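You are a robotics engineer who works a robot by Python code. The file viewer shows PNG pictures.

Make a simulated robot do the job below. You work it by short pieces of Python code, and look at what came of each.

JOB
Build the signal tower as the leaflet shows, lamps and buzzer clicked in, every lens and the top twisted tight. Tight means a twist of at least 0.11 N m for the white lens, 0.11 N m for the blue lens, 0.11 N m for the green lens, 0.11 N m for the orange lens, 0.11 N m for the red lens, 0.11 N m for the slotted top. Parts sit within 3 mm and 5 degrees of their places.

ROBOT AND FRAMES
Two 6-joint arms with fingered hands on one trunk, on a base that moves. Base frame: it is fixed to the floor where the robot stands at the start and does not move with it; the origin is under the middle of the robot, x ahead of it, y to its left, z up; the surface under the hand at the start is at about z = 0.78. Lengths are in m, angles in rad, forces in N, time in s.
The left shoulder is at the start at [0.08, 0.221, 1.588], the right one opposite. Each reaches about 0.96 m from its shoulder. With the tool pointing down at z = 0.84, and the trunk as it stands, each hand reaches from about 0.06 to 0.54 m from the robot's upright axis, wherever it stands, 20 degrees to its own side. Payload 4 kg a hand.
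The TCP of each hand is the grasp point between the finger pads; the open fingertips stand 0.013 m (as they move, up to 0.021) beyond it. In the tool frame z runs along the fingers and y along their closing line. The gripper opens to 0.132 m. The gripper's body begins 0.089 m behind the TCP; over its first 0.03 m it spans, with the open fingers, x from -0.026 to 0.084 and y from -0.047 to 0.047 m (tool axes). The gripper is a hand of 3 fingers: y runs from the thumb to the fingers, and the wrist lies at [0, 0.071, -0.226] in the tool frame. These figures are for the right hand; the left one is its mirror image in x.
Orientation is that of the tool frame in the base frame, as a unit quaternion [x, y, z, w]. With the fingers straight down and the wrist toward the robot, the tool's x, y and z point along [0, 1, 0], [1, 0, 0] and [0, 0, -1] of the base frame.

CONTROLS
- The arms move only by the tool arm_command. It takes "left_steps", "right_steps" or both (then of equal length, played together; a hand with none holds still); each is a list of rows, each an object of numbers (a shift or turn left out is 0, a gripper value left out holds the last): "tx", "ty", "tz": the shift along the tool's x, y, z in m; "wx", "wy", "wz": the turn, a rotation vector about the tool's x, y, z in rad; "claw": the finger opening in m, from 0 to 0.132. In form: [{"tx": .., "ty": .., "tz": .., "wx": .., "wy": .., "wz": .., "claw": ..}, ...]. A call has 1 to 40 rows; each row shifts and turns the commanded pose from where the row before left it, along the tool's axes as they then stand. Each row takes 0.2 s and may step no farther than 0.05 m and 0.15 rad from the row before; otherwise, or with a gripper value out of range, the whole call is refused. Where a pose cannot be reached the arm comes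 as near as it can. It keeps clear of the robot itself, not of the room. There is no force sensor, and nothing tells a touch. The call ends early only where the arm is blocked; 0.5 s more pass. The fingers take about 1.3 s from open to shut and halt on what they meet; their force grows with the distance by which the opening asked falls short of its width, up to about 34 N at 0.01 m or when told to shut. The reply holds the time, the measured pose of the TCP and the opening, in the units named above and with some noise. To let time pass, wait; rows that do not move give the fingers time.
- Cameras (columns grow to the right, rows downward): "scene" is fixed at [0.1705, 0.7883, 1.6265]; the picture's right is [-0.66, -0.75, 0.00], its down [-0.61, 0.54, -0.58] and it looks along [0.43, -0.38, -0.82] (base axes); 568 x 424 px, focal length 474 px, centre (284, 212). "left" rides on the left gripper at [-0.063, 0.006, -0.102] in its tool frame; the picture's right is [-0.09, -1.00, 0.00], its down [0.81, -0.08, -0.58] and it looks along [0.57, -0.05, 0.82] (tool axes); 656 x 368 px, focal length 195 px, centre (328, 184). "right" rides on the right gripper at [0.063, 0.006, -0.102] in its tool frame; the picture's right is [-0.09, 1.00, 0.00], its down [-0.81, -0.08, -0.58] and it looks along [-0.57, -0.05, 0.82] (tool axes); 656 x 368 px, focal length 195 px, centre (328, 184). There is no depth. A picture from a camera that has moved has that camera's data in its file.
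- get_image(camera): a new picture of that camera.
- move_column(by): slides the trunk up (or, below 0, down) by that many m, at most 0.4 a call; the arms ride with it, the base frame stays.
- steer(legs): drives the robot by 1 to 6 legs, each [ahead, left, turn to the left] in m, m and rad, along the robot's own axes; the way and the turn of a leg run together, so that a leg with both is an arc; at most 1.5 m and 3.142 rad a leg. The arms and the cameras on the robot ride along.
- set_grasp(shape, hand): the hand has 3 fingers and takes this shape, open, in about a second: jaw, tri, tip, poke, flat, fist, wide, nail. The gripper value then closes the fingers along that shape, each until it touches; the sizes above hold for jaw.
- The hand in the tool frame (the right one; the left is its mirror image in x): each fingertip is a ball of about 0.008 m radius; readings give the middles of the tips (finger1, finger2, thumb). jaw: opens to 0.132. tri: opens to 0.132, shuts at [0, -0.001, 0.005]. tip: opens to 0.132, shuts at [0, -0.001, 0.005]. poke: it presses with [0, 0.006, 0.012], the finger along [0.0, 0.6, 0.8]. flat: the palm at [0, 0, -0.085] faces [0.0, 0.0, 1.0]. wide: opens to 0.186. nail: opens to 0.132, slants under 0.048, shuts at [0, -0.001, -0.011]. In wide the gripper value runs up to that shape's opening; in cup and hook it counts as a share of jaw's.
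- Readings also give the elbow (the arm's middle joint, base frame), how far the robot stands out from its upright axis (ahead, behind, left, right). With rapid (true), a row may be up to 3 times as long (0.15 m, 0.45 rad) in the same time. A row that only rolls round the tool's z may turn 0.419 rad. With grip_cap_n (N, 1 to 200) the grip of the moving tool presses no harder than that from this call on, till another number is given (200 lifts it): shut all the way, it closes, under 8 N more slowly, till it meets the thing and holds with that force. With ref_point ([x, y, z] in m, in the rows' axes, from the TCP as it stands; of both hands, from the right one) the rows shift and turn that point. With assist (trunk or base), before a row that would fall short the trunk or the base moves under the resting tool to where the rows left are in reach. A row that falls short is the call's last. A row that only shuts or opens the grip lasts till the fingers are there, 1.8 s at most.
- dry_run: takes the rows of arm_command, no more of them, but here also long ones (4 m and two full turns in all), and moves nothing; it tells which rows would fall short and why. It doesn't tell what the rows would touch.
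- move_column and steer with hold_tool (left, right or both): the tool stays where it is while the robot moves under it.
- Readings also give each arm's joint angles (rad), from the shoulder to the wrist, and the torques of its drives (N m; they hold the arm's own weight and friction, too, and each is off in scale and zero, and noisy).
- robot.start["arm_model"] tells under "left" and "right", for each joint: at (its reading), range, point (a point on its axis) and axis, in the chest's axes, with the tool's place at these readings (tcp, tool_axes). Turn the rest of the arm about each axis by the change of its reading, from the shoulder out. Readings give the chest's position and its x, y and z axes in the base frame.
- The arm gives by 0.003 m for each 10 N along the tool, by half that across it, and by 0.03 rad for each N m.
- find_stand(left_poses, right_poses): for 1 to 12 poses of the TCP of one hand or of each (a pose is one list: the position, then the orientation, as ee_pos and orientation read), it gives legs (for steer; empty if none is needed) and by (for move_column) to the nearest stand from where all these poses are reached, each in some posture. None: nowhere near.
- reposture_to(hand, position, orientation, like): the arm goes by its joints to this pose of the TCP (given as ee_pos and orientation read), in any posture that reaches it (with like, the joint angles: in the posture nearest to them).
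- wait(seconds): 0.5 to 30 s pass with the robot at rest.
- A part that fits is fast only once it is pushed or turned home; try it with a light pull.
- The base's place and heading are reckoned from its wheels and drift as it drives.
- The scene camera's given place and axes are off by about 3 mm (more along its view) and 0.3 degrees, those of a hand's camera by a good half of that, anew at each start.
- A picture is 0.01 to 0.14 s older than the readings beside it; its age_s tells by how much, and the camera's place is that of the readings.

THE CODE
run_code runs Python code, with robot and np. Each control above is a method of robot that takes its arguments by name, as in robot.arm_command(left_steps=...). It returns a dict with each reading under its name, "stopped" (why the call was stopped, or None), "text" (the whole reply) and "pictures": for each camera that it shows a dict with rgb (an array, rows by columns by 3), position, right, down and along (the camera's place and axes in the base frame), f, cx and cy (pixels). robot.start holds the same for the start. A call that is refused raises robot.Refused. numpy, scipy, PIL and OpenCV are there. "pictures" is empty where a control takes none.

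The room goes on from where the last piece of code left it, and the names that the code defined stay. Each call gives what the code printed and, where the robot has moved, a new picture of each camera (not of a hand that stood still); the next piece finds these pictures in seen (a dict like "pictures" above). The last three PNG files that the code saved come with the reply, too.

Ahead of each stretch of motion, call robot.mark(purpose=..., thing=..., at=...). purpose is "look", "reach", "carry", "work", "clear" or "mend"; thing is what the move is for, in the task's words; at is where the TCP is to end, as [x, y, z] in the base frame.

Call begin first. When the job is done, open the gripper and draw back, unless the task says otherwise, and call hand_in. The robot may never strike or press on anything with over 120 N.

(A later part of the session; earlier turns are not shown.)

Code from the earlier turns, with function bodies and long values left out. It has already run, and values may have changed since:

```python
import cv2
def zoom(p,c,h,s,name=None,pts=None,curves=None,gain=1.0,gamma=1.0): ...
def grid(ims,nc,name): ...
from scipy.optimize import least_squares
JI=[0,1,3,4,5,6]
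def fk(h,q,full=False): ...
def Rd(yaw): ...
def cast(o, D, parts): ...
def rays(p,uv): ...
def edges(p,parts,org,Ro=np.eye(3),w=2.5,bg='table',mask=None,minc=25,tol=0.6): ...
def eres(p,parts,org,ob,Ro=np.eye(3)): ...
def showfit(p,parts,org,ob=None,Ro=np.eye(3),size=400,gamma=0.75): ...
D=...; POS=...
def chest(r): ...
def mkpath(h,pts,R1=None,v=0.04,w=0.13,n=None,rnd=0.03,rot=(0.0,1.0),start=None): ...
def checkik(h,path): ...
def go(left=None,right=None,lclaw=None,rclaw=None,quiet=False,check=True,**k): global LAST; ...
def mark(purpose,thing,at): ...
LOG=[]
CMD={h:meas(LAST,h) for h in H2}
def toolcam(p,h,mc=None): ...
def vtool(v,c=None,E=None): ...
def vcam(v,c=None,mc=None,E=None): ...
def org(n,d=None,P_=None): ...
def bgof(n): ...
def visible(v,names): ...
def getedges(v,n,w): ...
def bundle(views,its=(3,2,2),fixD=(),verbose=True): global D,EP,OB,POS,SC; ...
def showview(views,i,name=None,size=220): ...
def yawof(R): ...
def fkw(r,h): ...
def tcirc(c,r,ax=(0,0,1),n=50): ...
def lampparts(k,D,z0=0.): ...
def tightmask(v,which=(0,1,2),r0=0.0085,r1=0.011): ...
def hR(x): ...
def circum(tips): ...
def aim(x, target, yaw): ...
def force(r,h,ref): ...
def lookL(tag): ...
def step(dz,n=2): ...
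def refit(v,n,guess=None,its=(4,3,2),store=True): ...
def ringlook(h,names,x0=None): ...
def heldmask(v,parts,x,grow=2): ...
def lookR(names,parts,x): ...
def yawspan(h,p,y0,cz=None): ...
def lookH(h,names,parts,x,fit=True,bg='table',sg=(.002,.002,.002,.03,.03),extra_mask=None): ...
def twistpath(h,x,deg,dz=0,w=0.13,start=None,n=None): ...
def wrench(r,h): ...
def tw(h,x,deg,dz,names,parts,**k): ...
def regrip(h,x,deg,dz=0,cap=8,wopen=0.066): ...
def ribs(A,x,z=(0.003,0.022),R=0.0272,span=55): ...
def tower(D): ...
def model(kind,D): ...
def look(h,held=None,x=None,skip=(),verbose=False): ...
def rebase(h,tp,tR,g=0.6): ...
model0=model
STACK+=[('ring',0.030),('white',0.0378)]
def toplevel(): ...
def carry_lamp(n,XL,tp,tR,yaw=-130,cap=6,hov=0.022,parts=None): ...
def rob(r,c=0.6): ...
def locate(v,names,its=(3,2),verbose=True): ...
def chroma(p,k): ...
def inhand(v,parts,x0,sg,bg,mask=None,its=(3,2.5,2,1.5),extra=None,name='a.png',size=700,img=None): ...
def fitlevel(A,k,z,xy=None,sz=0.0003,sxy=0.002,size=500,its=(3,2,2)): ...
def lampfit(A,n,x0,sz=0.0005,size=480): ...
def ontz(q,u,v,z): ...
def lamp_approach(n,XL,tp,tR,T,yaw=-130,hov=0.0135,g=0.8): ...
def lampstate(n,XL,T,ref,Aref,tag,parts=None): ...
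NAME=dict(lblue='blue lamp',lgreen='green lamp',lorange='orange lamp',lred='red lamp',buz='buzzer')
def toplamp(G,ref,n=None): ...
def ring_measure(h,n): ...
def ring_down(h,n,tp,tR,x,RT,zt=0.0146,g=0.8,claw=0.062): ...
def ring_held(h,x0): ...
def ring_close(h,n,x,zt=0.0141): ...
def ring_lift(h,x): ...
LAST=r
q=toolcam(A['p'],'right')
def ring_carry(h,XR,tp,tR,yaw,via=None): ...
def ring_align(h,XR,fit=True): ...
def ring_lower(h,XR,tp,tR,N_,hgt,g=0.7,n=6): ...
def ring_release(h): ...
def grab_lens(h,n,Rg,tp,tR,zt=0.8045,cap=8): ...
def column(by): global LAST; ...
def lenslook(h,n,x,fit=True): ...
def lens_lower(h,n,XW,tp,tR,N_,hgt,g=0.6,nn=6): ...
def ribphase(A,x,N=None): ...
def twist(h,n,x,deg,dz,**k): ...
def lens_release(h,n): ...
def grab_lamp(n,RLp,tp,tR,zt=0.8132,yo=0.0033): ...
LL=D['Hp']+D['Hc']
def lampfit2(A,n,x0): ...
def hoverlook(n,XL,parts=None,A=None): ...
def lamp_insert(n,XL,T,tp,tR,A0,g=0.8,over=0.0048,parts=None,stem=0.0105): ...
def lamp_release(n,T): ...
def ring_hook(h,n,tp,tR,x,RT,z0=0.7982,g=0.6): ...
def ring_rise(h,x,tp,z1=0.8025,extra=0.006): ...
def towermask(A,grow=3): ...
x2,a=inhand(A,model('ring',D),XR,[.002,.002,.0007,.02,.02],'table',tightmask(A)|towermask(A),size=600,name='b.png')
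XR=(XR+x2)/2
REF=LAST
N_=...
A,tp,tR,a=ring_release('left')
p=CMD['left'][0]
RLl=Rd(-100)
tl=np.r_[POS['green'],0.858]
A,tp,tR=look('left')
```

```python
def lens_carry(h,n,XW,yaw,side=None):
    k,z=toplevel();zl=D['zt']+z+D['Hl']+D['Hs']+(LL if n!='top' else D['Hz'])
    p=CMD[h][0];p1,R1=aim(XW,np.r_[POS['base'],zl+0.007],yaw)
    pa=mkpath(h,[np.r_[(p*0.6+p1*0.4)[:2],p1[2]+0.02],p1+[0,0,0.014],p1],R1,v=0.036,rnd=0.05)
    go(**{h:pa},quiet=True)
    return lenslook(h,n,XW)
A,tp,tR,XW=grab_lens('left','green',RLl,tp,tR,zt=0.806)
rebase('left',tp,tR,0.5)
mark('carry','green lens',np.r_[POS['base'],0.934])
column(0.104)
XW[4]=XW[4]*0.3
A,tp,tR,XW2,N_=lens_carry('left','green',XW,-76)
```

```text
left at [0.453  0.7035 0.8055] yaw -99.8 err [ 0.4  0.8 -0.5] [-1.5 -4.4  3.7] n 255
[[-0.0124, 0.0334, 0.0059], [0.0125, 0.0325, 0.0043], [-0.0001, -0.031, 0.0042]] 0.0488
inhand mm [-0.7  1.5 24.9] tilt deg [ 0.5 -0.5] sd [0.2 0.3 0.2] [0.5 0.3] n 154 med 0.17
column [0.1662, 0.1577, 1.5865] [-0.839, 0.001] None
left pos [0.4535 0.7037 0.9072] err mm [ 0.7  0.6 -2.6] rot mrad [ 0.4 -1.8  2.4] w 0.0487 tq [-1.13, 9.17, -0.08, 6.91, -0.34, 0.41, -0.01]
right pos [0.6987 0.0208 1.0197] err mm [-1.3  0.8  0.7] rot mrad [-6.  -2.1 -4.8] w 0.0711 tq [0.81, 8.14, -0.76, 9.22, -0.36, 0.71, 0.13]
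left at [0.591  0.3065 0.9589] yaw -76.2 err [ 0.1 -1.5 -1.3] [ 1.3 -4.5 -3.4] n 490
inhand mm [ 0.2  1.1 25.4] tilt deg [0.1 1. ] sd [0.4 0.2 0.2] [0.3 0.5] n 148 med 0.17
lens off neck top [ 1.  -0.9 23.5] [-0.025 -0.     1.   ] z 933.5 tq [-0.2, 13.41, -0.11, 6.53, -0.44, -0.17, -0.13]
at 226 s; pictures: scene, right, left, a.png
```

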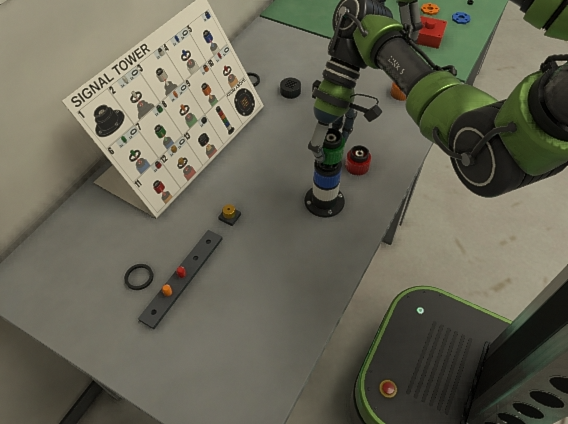

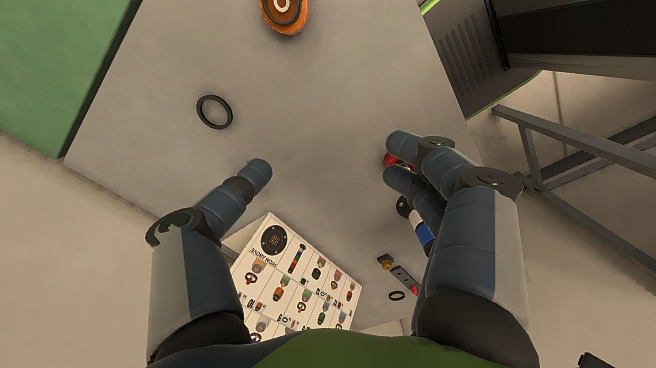

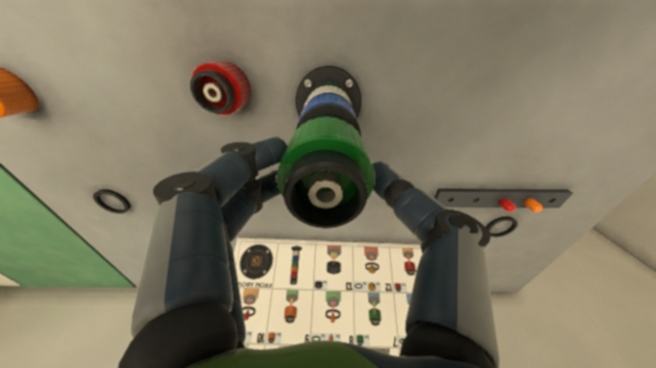

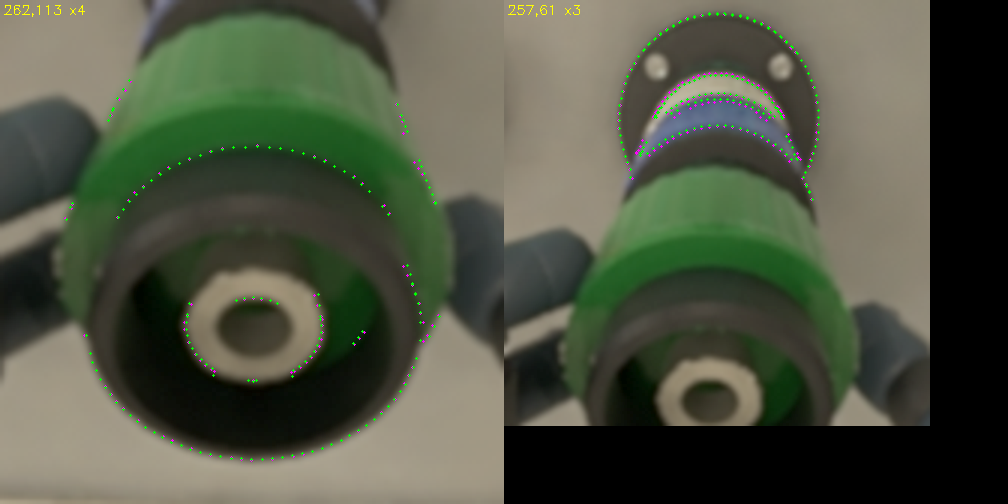

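```python
def inhand2(A,parts,x0,sg,its=(3,2.5,2,1.5),size=560):
    q=toolcam(A['p'],A['h']);x0=np.array(x0,float);x=x0.copy();sg=np.array(sg);tm=towermask(A,0);fm=tightmask(A)
    for w in its:
        o1=edges(q,parts,x[:3],hR(x),w=w,bg='table',mask=fm|tm);o2=edges(q,parts,x[:3],hR(x),w=w,bg='black',mask=fm|~tm)
        ob=tuple(np.concatenate([a,b]) for a,b in zip(o1,o2))
        s=least_squares(lambda x:np.r_[(x-x0)/sg,rob(eres(q,parts,x[:3],ob,hR(x)))],x,x_scale=sg);x=s.x
    print('inhand mm',(x[:3]*1e3).round(1),'tilt deg',np.degrees(x[3:]).round(1),'n',len(ob[0]),'med',np.median(np.abs(s.fun[5:])).round(2))
    return x,showfit(q,parts,x[:3],ob,hR(x),size=size)
def lenslook(h,n,x,fit=True):
    k,z=toplevel();parts=model0(n,D)
    A,tp,tR=look(h,parts,x)
    x2,a=inhand2(A,parts,x,[.002,.002,.002,.02,.02])
    N_=np.r_[POS['base'],D['zt']+z+D['Hl']+D['Hn']]
    print('lens off neck top',((tp+tR@x2[:3]-N_)*1e3).round(1),(tR@hR(x2))[:,2].round(3),'z %.1f'%((tp+tR@x2[:3])[2]*1e3),'tq',LAST[h+'_joint torques'])
    grid([a,showfit(vcam(A),model('base',D),org('base'),A['ob'].get('base'),size=560)],2,'a.png')
    return A,tp,tR,x2,N_
A,tp,tR,XW2,N_=lenslook('left','green',XW)
XW=(XW+XW2)/2
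A,tp,tR,x2=lens_lower('left','green',XW,tp,tR,N_,0.003,g=0.4);REF=LAST
if np.linalg.norm((tp+tR@XW[:3]-N_)[:2])<0.0018:
    A,tp,tR,x2=lens_lower('left','green',XW,tp,tR,N_,-0.0055,g=0.7,nn=6);print(force(LAST,'left',REF))
```

```text
left at [0.591  0.3065 0.9589] yaw -76.2 err [ 0.  -1.5 -1.3] [ 1.3 -4.6 -3.4] n 493
inhand mm [-0.5  1.  25.1] tilt deg [0.3 0.2] n 180 med 0.18
lens off neck top [ 0.3 -0.9 23.7] [-0.011 -0.001  1.   ] z 933.7 tq [-0.2, 13.41, -0.11, 6.53, -0.44, -0.17, -0.13]
left at [0.5918 0.3075 0.9376] yaw -76.2 err [ 0.9 -1.  -1.7] [ 1.5 -3.8 -3.8] n 503
inhand mm [-0.5  1.  25.1] tilt deg [0.3 0.1] n 173 med 0.16
lens off neck top [1.  0.1 2.5] [-0.009 -0.001  1.   ] z 912.5 tq [-0.3, 13.63, -0.21, 5.6, -0.44, -0.27, -0.07]
   by XW [ 1.  -0.2  2.6]
left at [0.5906 0.3072 0.9327] yaw -76.2 err [ 0.4 -1.5  1.4] [ 1.1 -5.1 -2.9] n 467
inhand mm [-0.7  1.  24.7] tilt deg [ 0.5 -0.6] n 173 med 0.16
lens off neck top [-0.4 -0.3 -2. ] [0.003 0.001 1.   ] z 908.0 tq [-1.12, 11.98, 0.11, 4.84, -0.07, 0.12, 0.04]
   by XW [-0.2 -0.5 -2.4]
(array([-0.82, -1.65, -0.76,  0.37,  0.39,  0.11]), np.float64(-3.8))
at 228 s; pictures: scene, left, a.png
```

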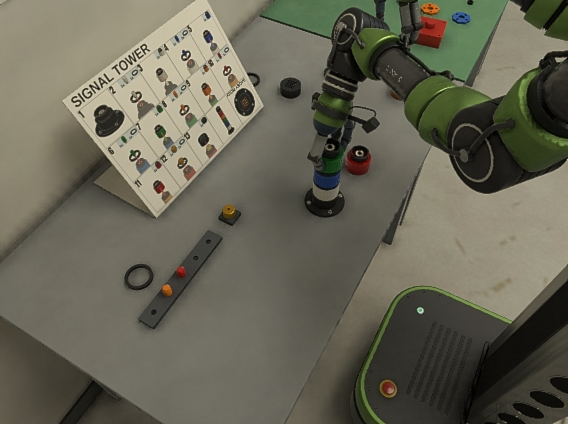

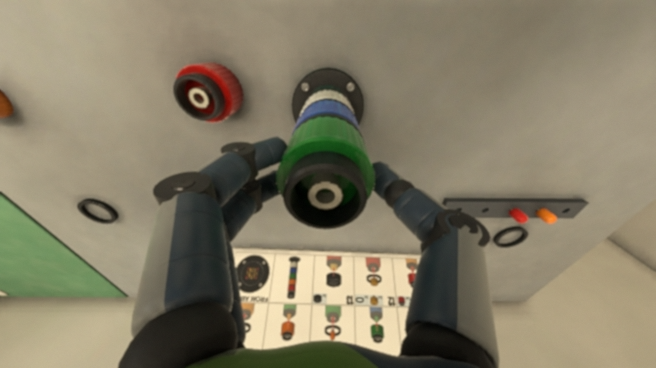

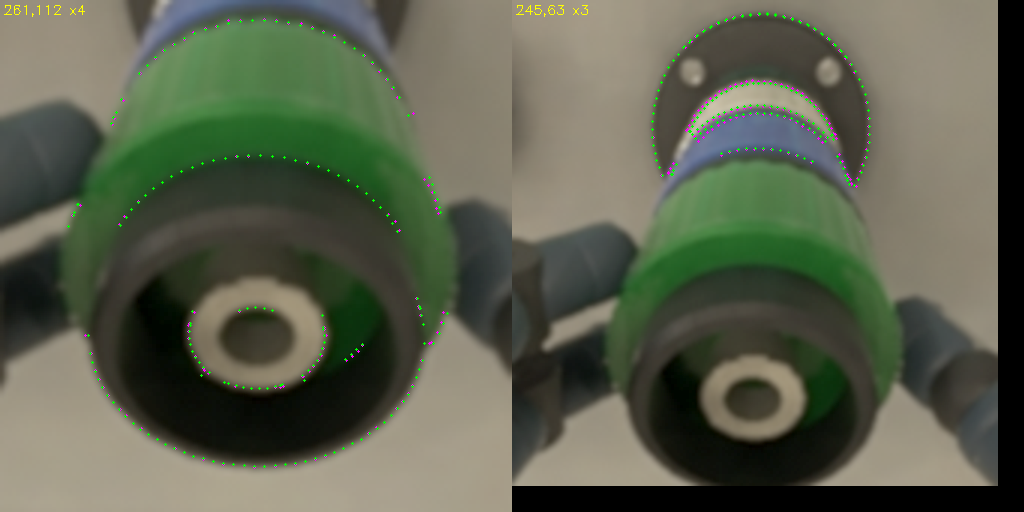

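```python
def twist(h,n,x,deg,dz,**k):
    pa=twistpath(h,x,deg,dz);go(**{h:pa},quiet=True,**k)
    A,tp,tR,x2,_=lenslook(h,n,x);return A,tp,tR,x2
XT=np.r_[-0.0006,0.001,0.0247,0,0]
mark('work','green lens',CMD['left'][0])
A,tp,tR,x2=twist('left','green',XT,-104,-0.0015)
r=regrip('left',XT,92,0.0025)
A,tp,tR,x2,_=lenslook('left','green',x2)
A,tp,tR,x2=twist('left','green',XT,-90,-0.003)
```

```text
left at [0.5918 0.3058 0.9305] yaw -180.0 err [ 0.7 -1.1  0.7] [ 2.9 -1.1  0.2] n 317
inhand mm [-0.5  1.2 24.5] tilt deg [ 0.4 -0.6] n 153 med 0.17
lens off neck top [-0.3  0.  -4. ] [ 0.    -0.011  1.   ] z 906.0 tq [-0.08, 6.18, 0.21, 5.96, -0.14, 0.1, -0.13]
left at [0.5901 0.3081 0.9317] yaw -88.2 err [-0.3 -0.5 -0.5] [-4.7 -1.  -2.7] n 431
inhand mm [ 0.1  1.8 25.3] tilt deg [ 0.4 -0.5] n 167 med 0.18
lens off neck top [-0.4 -0.2 -3.6] [0.004 0.006 1.   ] z 906.4 tq [-0.49, 12.79, 0.04, 6.62, -0.81, -0.09, -0.04]
left at [0.5916 0.3081 0.9285] yaw -177.7 err [ 0.4  1.2 -0.8] [ 2.5 -0.3  5.3] n 284
inhand mm [ 1.8  1.  23.2] tilt deg [ 0.4 -0.2] n 136 med 0.13
lens off neck top [-0.2  0.1 -4.8] [ 0.001 -0.003  1.   ] z 905.3 tq [-1.19, 7.31, 0.2, 6.74, 0.38, 0.47, -0.03]
at 242 s; pictures: scene, left, a.png
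```

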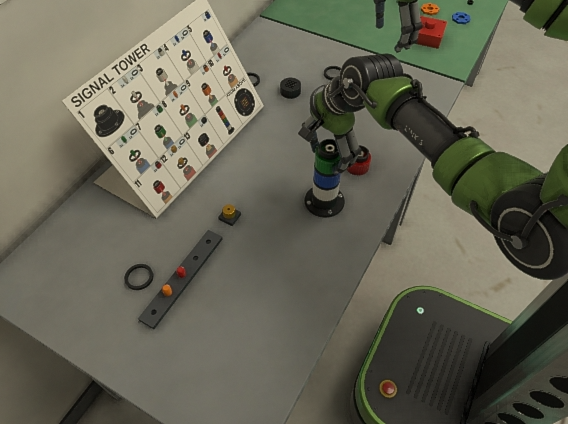

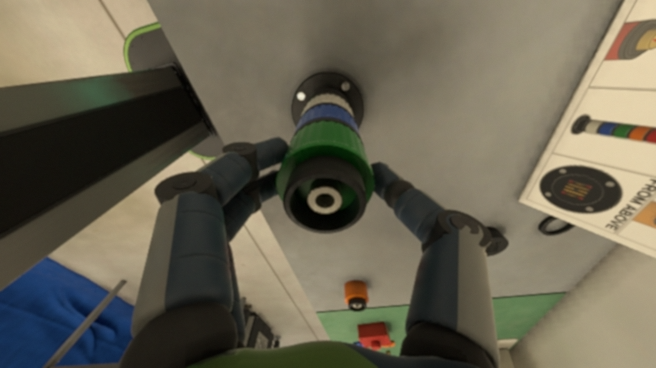

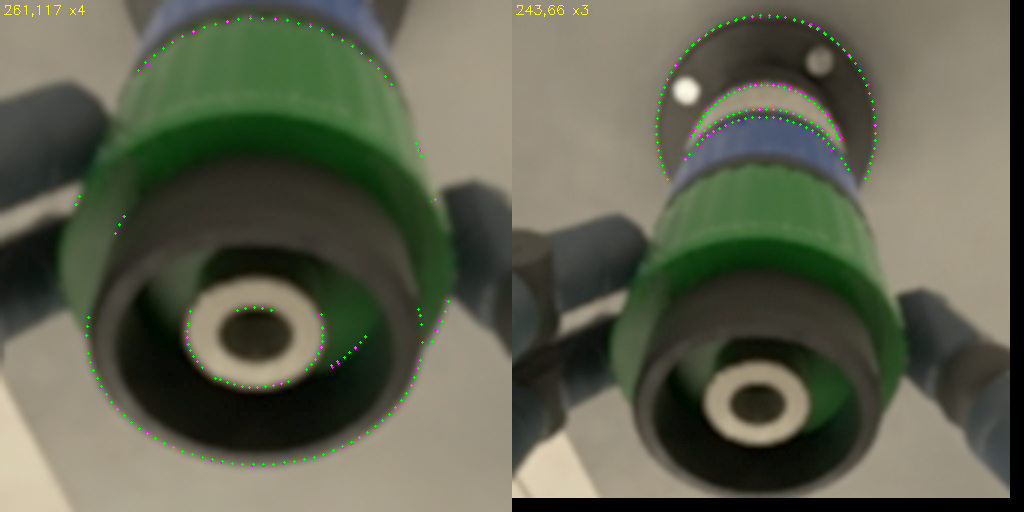

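```python
def wrench(r,ref,h,pt):
    c,M=chest(r);q=np.array(r[h+'_joint angles']);p,R,ax,pts=fk(h,q,True);p=p+R@pt
    J=np.vstack([np.cross(ax,p-pts).T,ax.T]);dt=(np.array(r[h+'_joint torques'])-np.array(ref[h+'_joint torques']))[JI]
    sn=np.array([.45,.7,.45,.12,.1,.06]);pr=np.array([5,5,8,.08,.08,1.])
    A_=J.T/sn[:,None];H=A_.T@A_+np.diag(1/pr**2);w=np.linalg.solve(H,A_.T@(dt/sn))
    return w.round(2),np.sqrt(np.diag(np.linalg.inv(H))).round(2)
for i,l in enumerate(LOG):
    if abs(l['clock']-87.6)<.06 or abs(l['clock']-98.2)<.06 or l['clock']>228: print(i,l['clock'],l['left_joint torques'],l['left_fingertips'])
L=[l for l in LOG if abs(l['clock']-87.6)<.06 or abs(l['clock']-98.2)<.06]
print('white',wrench(L[1],L[0],'left',np.array([0,0,0.005])))
print('green',wrench(LOG[-1],LOG[-3],'left',np.array([0,0,0.005])))
```

```text
48 87.6 [0.44, 8.53, 0.26, 6.85, -0.4, 0.74, -0.23] [[-0.0116, 0.0316, 0.0049], [0.0119, 0.0323, 0.0044], [0.0003, -0.0341, 0.0034]]
51 98.2 [0.6, 7.99, 0.3, 7.04, -0.84, 0.73, -0.72] [[-0.0116, 0.0324, 0.0054], [0.0115, 0.0316, 0.005], [-0.0001, -0.0332, 0.0038]]
111 228.5 [-1.12, 11.98, 0.11, 4.84, -0.07, 0.12, 0.04] [[-0.0124, 0.0334, 0.0059], [0.0114, 0.0325, 0.0049], [0.0001, -0.0332, 0.0036]]
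112 232.3 [-0.08, 6.18, 0.21, 5.96, -0.14, 0.1, -0.13] [[-0.0124, 0.0334, 0.0059], [0.0114, 0.0325, 0.0049], [0.0001, -0.0332, 0.0036]]
113 238.3 [-0.49, 12.79, 0.04, 6.62, -0.81, -0.09, -0.04] [[-0.0124, 0.0334, 0.0059], [0.0114, 0.0327, 0.0042], [0.0001, -0.0332, 0.0036]]
114 241.7 [-1.19, 7.31, 0.2, 6.74, 0.38, 0.47, -0.03] [[-0.0127, 0.0314, 0.005], [0.0114, 0.0327, 0.0042], [0.0001, -0.0332, 0.0036]]
white (array([ 0.5 ,  1.67,  0.44,  0.  , -0.01, -0.42]), array([0.72, 0.55, 1.3 , 0.08, 0.08, 0.09]))
green (array([-0.53, -2.42,  1.24, -0.01,  0.  , -0.17]), array([0.75, 0.54, 1.33, 0.08, 0.08, 0.09]))
at 242 s; pictures: none, as the robot has not moved
```

```python
ref=LOG[-3]
p,R=CMD['left'];st=(p+[0,0.0008,0],R)
pa=twistpath('left',np.r_[0.0018,0.001,0.023,0,0],-6,0,start=st,n=4)
go(left=[st,st]+pa,lclaw=0.0,grip_cap_n=13,quiet=True)
A,tp,tR,x2,_=lenslook('left','green',x2);print(wrench(LAST,ref,'left',np.array([0,0,0.005])))
```

```text
left at [0.5917 0.3077 0.9282] yaw 176.9 err [ 0.3  0.1 -1. ] [-0.4 -0.5 16.3] n 351
inhand mm [ 1.4  0.9 22.9] tilt deg [ 0.4 -0.2] n 143 med 0.12
lens off neck top [-0.2  0.1 -4.7] [-0.    -0.001  1.   ] z 905.3 tq [-0.75, 6.44, 0.11, 5.91, -0.18, 0.15, -0.59]
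(array([-0.11,  0.06,  0.18,  0.01,  0.  , -0.59]), array([0.74, 0.56, 1.33, 0.08, 0.08, 0.1 ]))
at 243 s; pictures: scene, left, a.png
```

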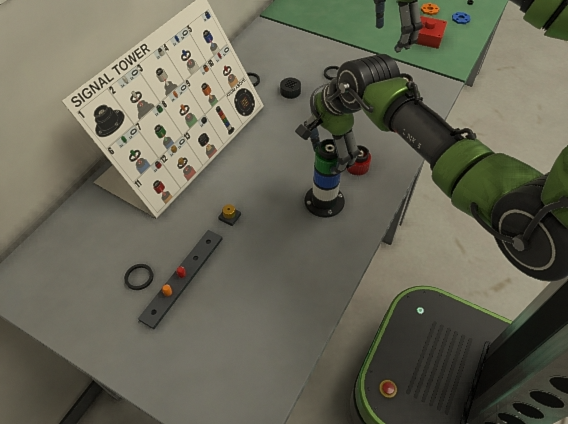

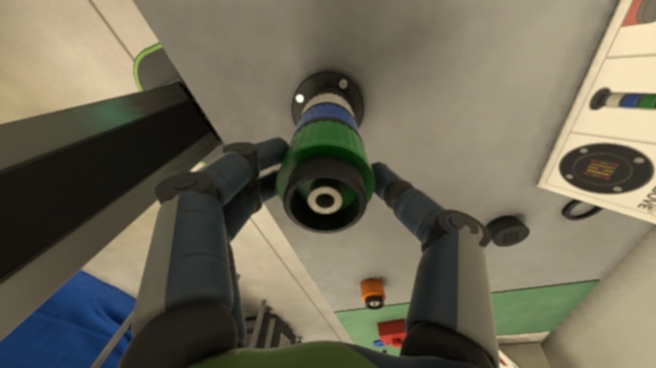

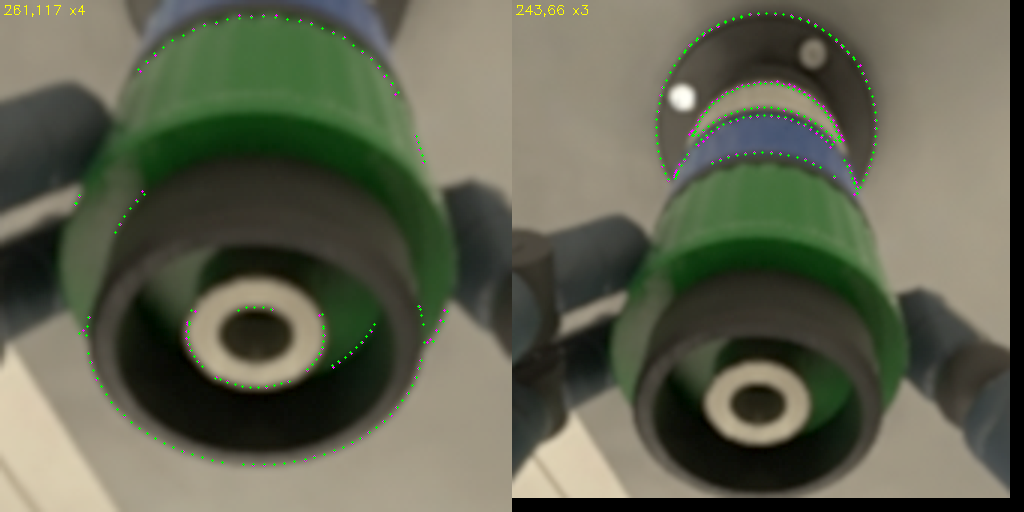

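```python
mark('clear','green lens',CMD['left'][0]+[0,0,0.06])
A,tp,tR,x,a=lens_release('left','green')
STACK[-1]=('green',0.9053-D['zt'])
grid([a],1,'a.png')
print(x,tp,yawof(tR),LAST['left_fingertips'],NAME,LL)
for n in ['lorange','lred']:
    for cz in (1.587,1.52,1.49,1.46):
        print(n,cz,yawspan('left',np.r_[POS[n],0.8132],-130,cz))
for cz in (1.587,1.52,1.49,1.46,1.42):
    print('tower',cz,yawspan('left',np.r_[POS['base'],0.97],-130,cz),yawspan('left',np.r_[POS['base'],1.02],-130,cz), 'r1',yawspan('left',np.r_[POS['r1'],0.7982],-130,cz))
```

```text
left at [0.5911 0.3079 0.9272] yaw 176.1 err [-0.2  0.4 -2.1] [ 0.7 -1.1  1.1] n 479
level green off [-0.  -0.1] z 904.9 n 140 med 0.15
ring top 904.0
[0.59068083 0.30613787 0.90493004] [0.59113493 0.30792506 0.92717164] 176.06413218679825 [[-0.012, 0.0434, 0.0045], [0.0122, 0.0428, 0.0048], [0.0, -0.0447, 0.0038]] {'lblue': 'blue lamp', 'lgreen': 'green lamp', 'lorange': 'orange lamp', 'lred': 'red lamp', 'buz': 'buzzer'} 0.02103528543626364
lorange 1.587 None
lorange 1.52 [-140, -78]
lorange 1.49 [-140, -56]
lorange 1.46 [-140, -36]
lred 1.587 None
lred 1.52 [-146, -74]
lred 1.49 [-144, -54]
lred 1.46 [-144, -32]
tower 1.587 [-184, -72] [-182, -86] r1 None
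tower 1.52 [-182, -90] [-182, -100] r1 None
tower 1.49 [-182, -96] [-180, -106] r1 None
tower 1.46 [-180, -102] [-180, -112] r1 [-142, -116]
tower 1.42 [-180, -110] [-178, -120] r1 [-142, -86]
at 244 s; pictures: scene, left, a.png
```

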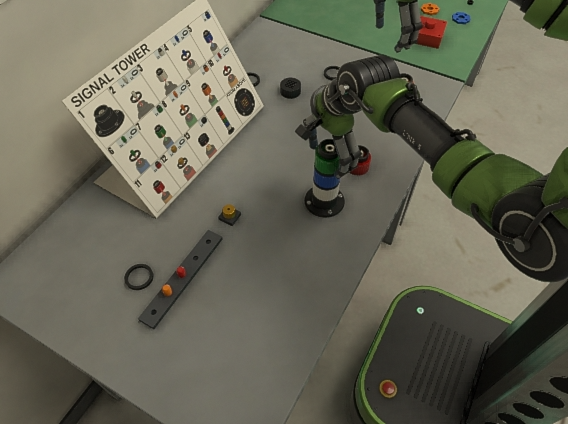

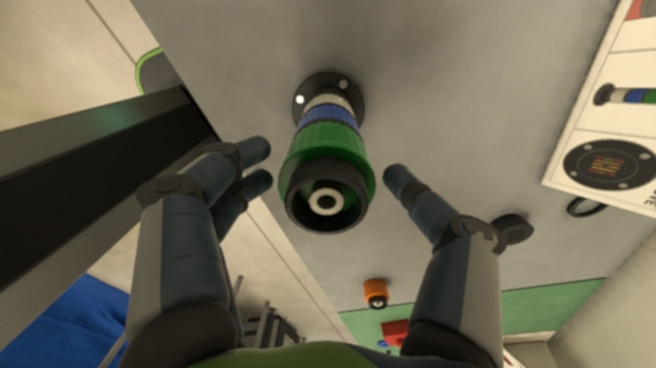

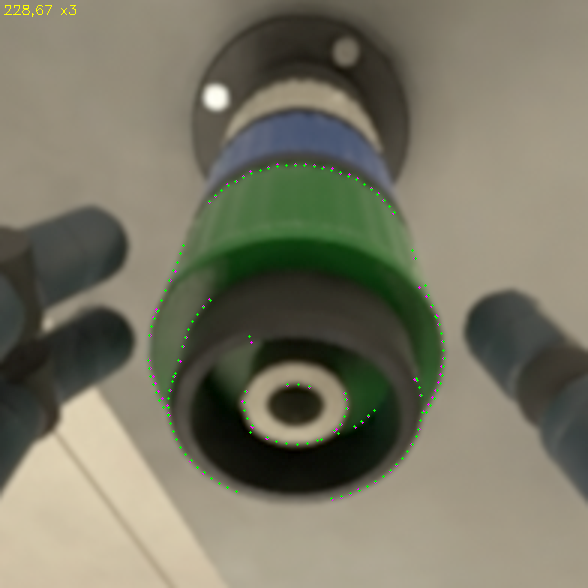

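```python
CURL='lorange';n=CURL
RLp=Rd(-130)
hov=np.r_[POS[n],0.845]-RLp@[0,0.0033,0]
p=CMD['left'][0]
mark('reach',NAME[n],hov)
pa=mkpath('left',[p+[0,0,0.085],hov+[0,0,0.14]],RLp,v=0.04,rnd=0.03,rot=(0.2,1.0))
print(len(pa),[np.round(q[0],3).tolist() for q in pa[:6]])
k=len(pa)//2
go(left=pa,lclaw=[None]*k+[0.034]*(len(pa)-k),quiet=True)
column(-0.14)
A,tp,tR=look('left')
x=refit(A,n,store=False);refit(A,'lred',store=False);refit(A,'r1',store=False)
q=vcam(A)
grid([showfit(q,model(n,D),org(n),None,size=480),zoom(q,(328,150),80,3)],2,'a.png')
```

```text
16 [[0.591, 0.308, 0.936], [0.591, 0.308, 0.95], [0.591, 0.308, 0.973], [0.592, 0.314, 1.005], [0.595, 0.35, 1.011], [0.599, 0.389, 1.008]]
Traceback (most recent call last):
  File "code106", line 9, in <module>
    go(left=pa,lclaw=[None]*k+[0.034]*(len(pa)-k),quiet=True)
    ~~^^^^^^^^^^^^^^^^^^^^^^^^^^^^^^^^^^^^^^^^^^^^^^^^^^^^^^^
RuntimeError: left FAIL at 4/16 [-0.45 -0.04  0.    1.8  -0.06 -1.07 -3.  ]
at 244 s; pictures: none, as the robot has not moved
```

```python
pa=mkpath('left',[p+[0,0,0.085],hov+[0,0,0.14]],RLp,v=0.04,rnd=0.03,rot=(0.0,0.8))
print([round(yawof(q[1]),1) for q in pa])
print(checkik('left',pa))
k=len(pa)//2
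go(left=pa,lclaw=[None]*k+[0.034]*(len(pa)-k),quiet=True)
column(-0.14)
A,tp,tR=look('left')
x=refit(A,n,store=False);refit(A,'lred',store=False);refit(A,'r1',store=False)
q=vcam(A)
grid([showfit(q,model(n,D),org(n),None,size=480),zoom(q,(328,150),80,3)],2,'a.png')
```

```text
[np.float64(177.0), np.float64(179.0), np.float64(-177.6), np.float64(-172.8), np.float64(-167.2), np.float64(-161.6), np.float64(-155.9), np.float64(-150.2), np.float64(-144.6), np.float64(-138.9), np.float64(-133.3), np.float64(-130.0), np.float64(-130.0), np.float64(-130.0), np.float64(-130.0), np.float64(-130.0)]
left ok margin 0.07 j6 end [ 0.2   0.3   1.29 -0.26 -0.94 -2.73]
column [0.1666, 0.1587, 1.447] [-0.699, 0.141] None
left pos [0.6298 0.698  0.845 ] err mm [0.5 1.7 0. ] rot mrad [-0.7 -1.9 -6.1] w 0.0332 tq [-0.54, 14.45, -0.07, 7.05, -0.22, 0.57, 0.04]
right pos [0.6978 0.0203 0.8794] err mm [-2.2  0.3  0.4] rot mrad [-6.  -2.1 -4.8] w 0.0711 tq [0.6, 8.93, -0.2, 9.18, -0.25, 0.81, 0.14]
left at [0.6287 0.6982 0.8456] yaw -130.4 err [-0.6  1.8  0.6] [-1.8 -1.8 -6.3] n 271
lorange [0.6274 0.6938] moved mm [ 0.2 -0.1] 55 0.21
r1 [0.7008 0.7172] moved mm [-0. -0.] 59 0.08
at 250 s; pictures: scene, right, left, a.png
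```

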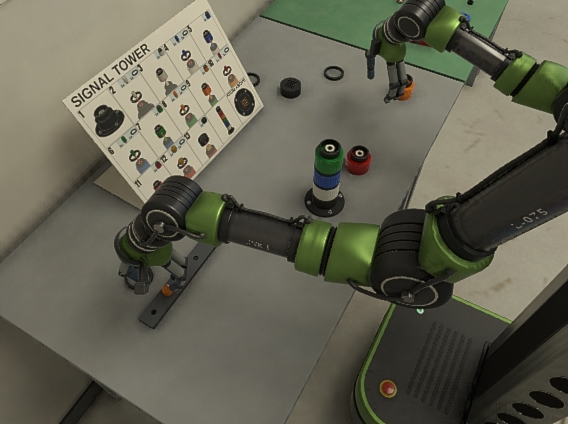

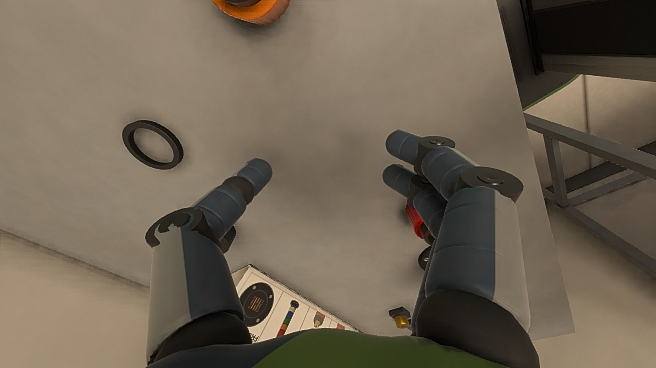

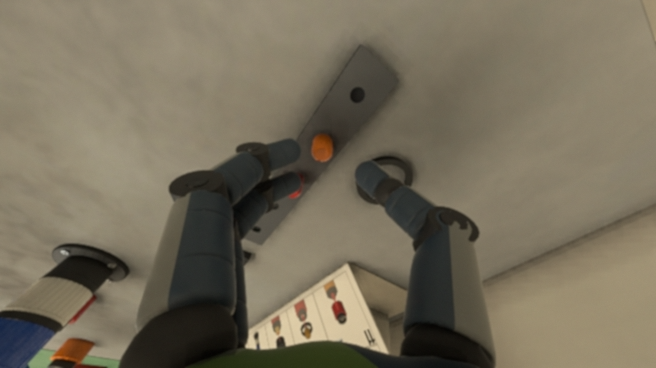

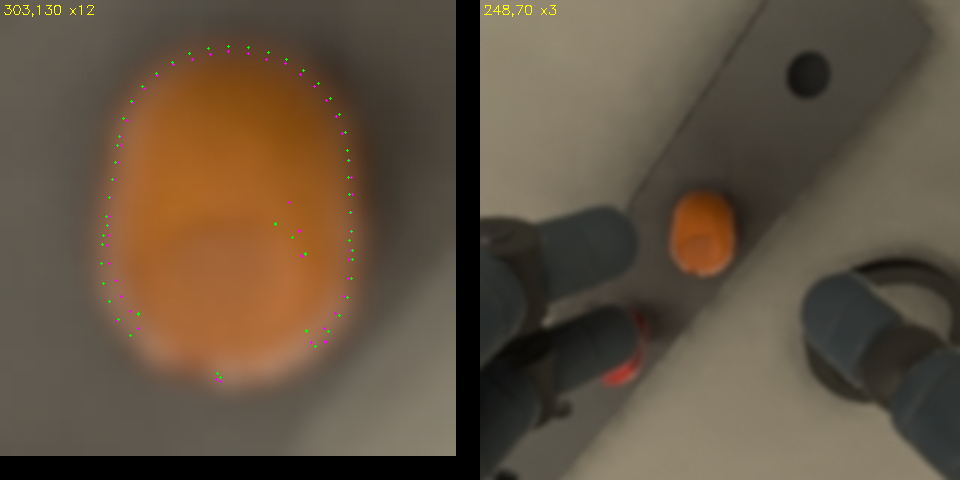

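```python
mark('reach',NAME[n],np.r_[POS[n],0.8132])
A,tp,tR,XL=grab_lamp(n,RLp,tp,tR)
print(XL[:3]*1e3,np.degrees(XL[3:]))
```

```text
left at [0.6293 0.6973 0.8136] yaw -129.9 err [-0.   0.9  0.4] [-3.4 -0.6  1.1] n 185
[[-0.0119, 0.0122, 0.0049], [0.0118, 0.0124, 0.0047], [0.0003, -0.0128, 0.0035]] (array([0.00003231, 0.00254617]), np.float64(0.015348502206497664)) 0.0088
rack hole in tool [ 0.6  3.9 20. ]
inhand mm [-0.8  1.8 19.8] tilt deg [ 6.3 -7. ] sd [0.5 0.4 0.3] [1.5 2. ] n 66 med 0.33
inhand mm [ 0.3  2.9 20. ] tilt deg [-1.  -1.4] sd [0.4 0.3 0.3] [1.  1.1] n 107 med 0.33
[-0.22673352  2.34079045 19.91083585] [ 2.63539542 -4.19514304]
at 253 s; pictures: scene, left, a.png
```

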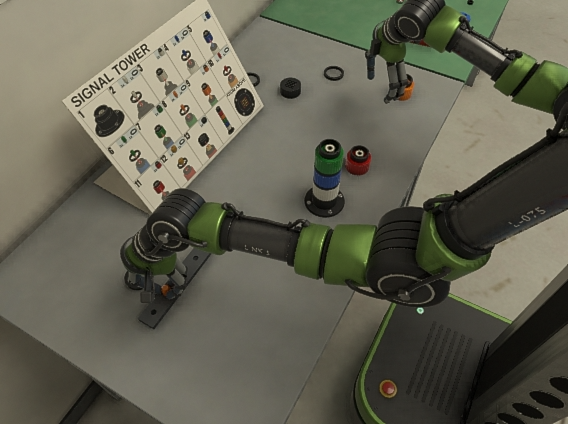

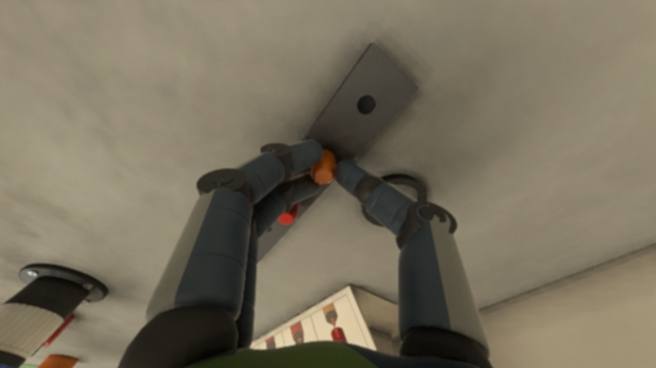

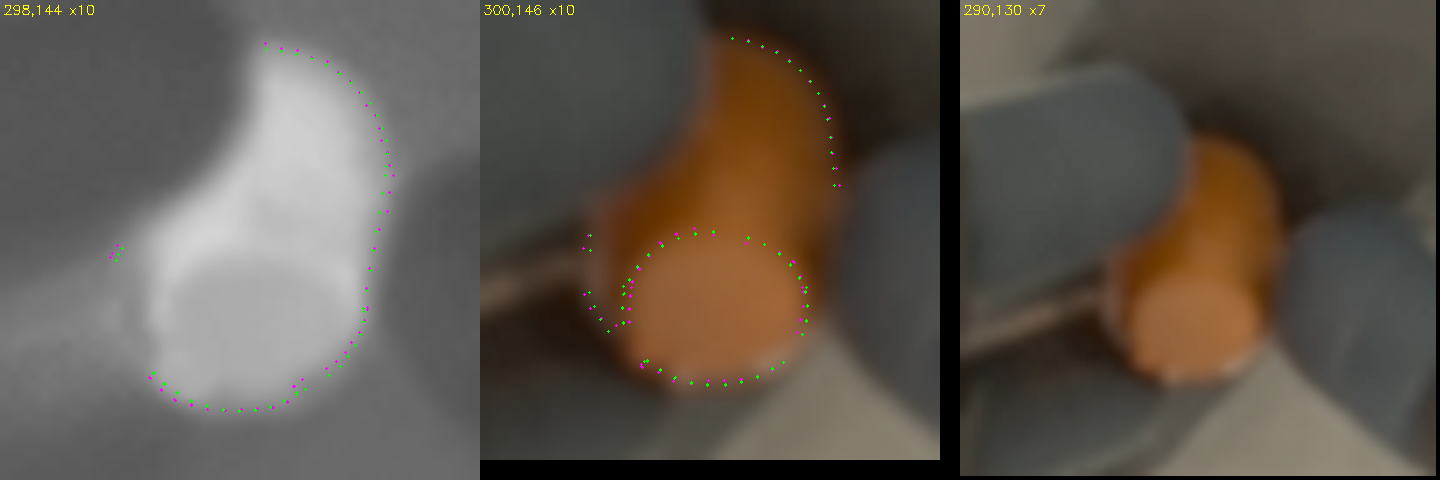

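```python
XL=np.array([0.0001,0.0029,0.0195,0,0])
k,z=toplevel();zs=D['zt']+z+D['Hl']+D['Hs'];print(k,zs)
mark('carry',NAME[n],np.r_[POS['base'],zs+0.019+0.0195])
A,tp,tR,x,T=carry_lamp(n,XL,tp,tR,hov=0.019)
```

```text
green 0.9511777505456076
left at [0.5931 0.3069 0.9888] yaw -129.9 err [ 0.6 -1.6 -0.8] [ 4.2 -1.   2.4] n 338
[[-0.0118, 0.0104, 0.0052], [0.0115, 0.011, 0.0048], [0.0004, -0.0117, 0.004]] (array([0.00006039, 0.00252994]), np.float64(0.01423399457768654))
inhand mm [-0.9  1.5 19.6] tilt deg [ 4.9 -1.1] sd [0.7 0.3 0.3] [1.7 2.5] n 33 med 0.24
inhand mm [ 0.3  2.4 19.4] tilt deg [ 2.2 -0.5] sd [0.5 0.3 0.3] [1.  1.3] n 80 med 0.2
level green off [ 0.1 -0.2] z 905.3 n 80 med 0.18
lamp bottom off socket [ 0.8 -0.3 18.1] [-0.03  -0.06   0.998] | by given [ 0.5 -1.3 18.1] [-0.001 -0.004  1.   ]
at 258 s; pictures: scene, left, a.png
```

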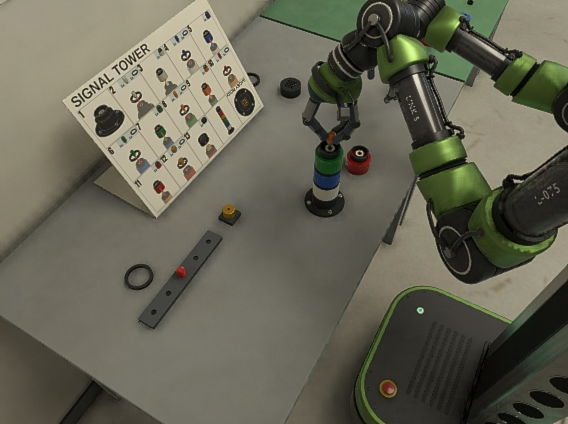

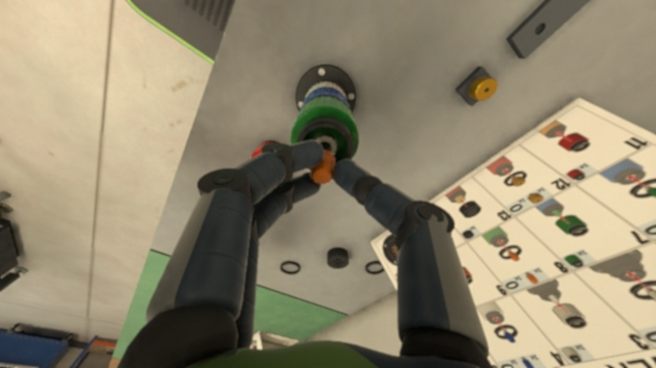

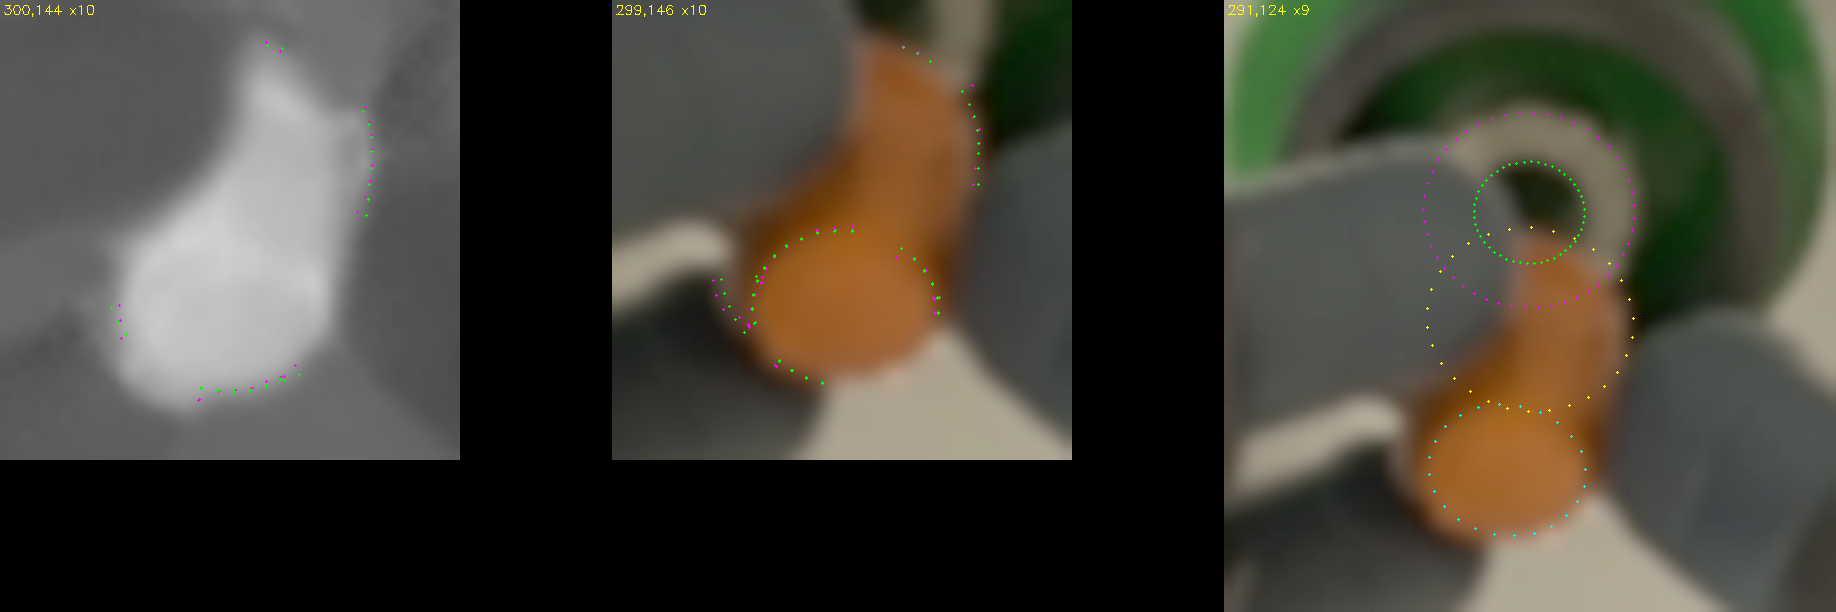

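```python
XL=np.array([0.0,0.0023,0.0193,np.radians(2),0])
A,tp,tR,x,T=lamp_approach(n,XL,tp,tR,T,hov=0.012,g=0.7)
```

```text
left at [0.5928 0.308  0.9817] yaw -129.8 err [ 0.1 -0.3 -0.7] [3.8 3.5 2.5] n 348
[[-0.0118, 0.0104, 0.0052], [0.0115, 0.011, 0.0048], [0.0004, -0.0117, 0.004]] (array([0.00006039, 0.00252994]), np.float64(0.01423399457768654))
inhand mm [-1.   3.9 19.4] tilt deg [-3.1 -1. ] sd [0.6 0.4 0.3] [1.8 2.2] n 43 med 0.25
inhand mm [ 0.4  2.6 19.3] tilt deg [ 1.7 -0. ] sd [0.5 0.4 0.3] [1.1 1.2] n 78 med 0.16
level green off [ 0.  -0.2] z 905.3 n 73 med 0.2
lamp bottom off socket [-0.7 -0.7 11.3] [0.04  0.026 0.999] | by given [ 0.1 -0.2 11.3] [ 0.003 -0.004  1.   ]
at 259 s; pictures: scene, left, a.png
```

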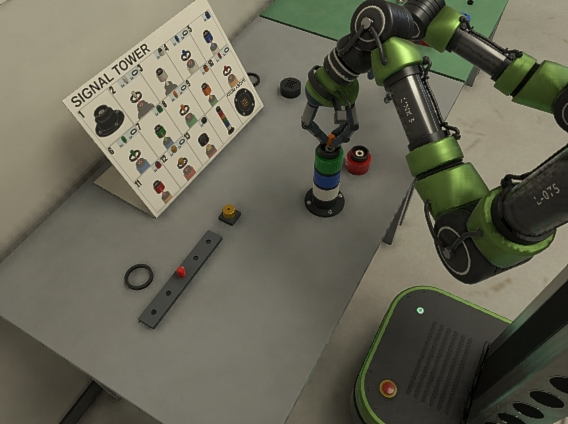

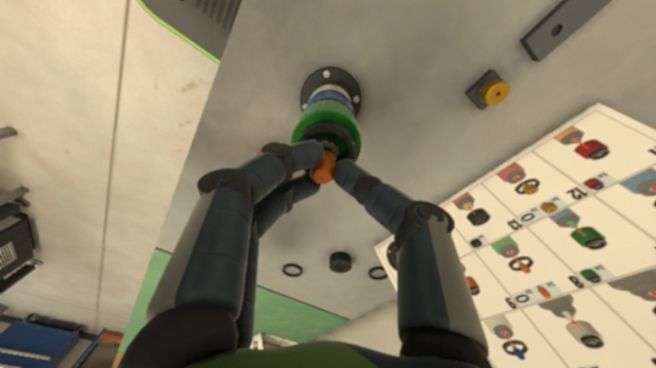

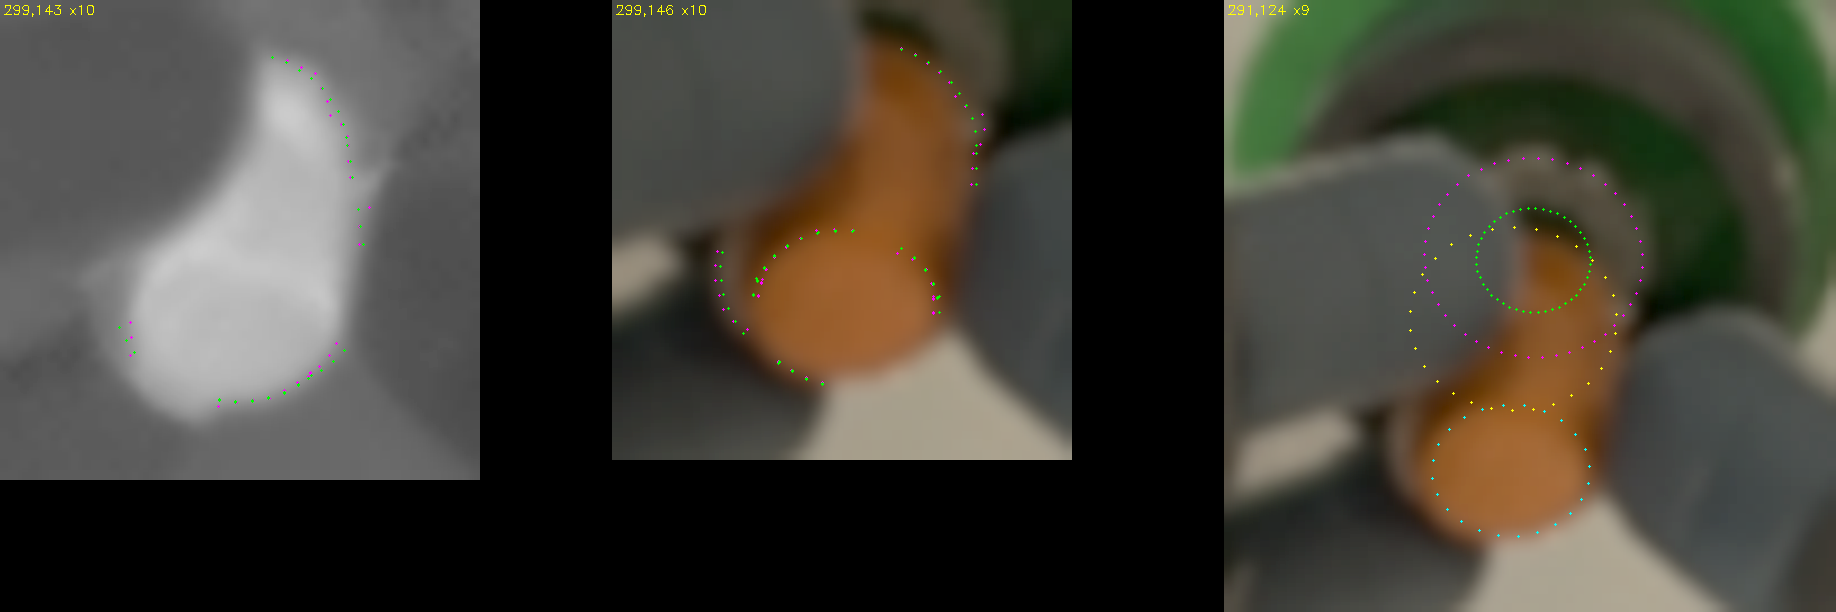

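```python
Vs,ref=lamp_insert(n,XL,T,tp,tR,A)
grid([zoom(v['p'],(324,160),34,7,gamma=0.7) for v in Vs],3,'a.png')
```

```text
left at [0.5925 0.3082 0.9737] yaw -129.8 err [-0.1 -0.2 -1.4] [4.7 2.8 2.8] n 346
in bottom off [-0.2  0.1  3.7] shift [0.27 0.47] F 0.2
left at [0.5924 0.3086 0.9699] yaw -129.8 err [-0.3  0.2  2.9] [ 4.  -0.4  3.3] n 352
pressed bottom off [-0.3  0.5  0.9] shift [0.44 1.52] F -7.8
left at [0.5925 0.3086 0.9709] yaw -129.8 err [-0.2  0.1 -2.9] [4.6 3.5 2.5] n 351
pull bottom off [-0.3  0.4  1.2] shift [0.59 0.82] F 2.5
free err -1.4
at 263 s; pictures: scene, left, a.png
```

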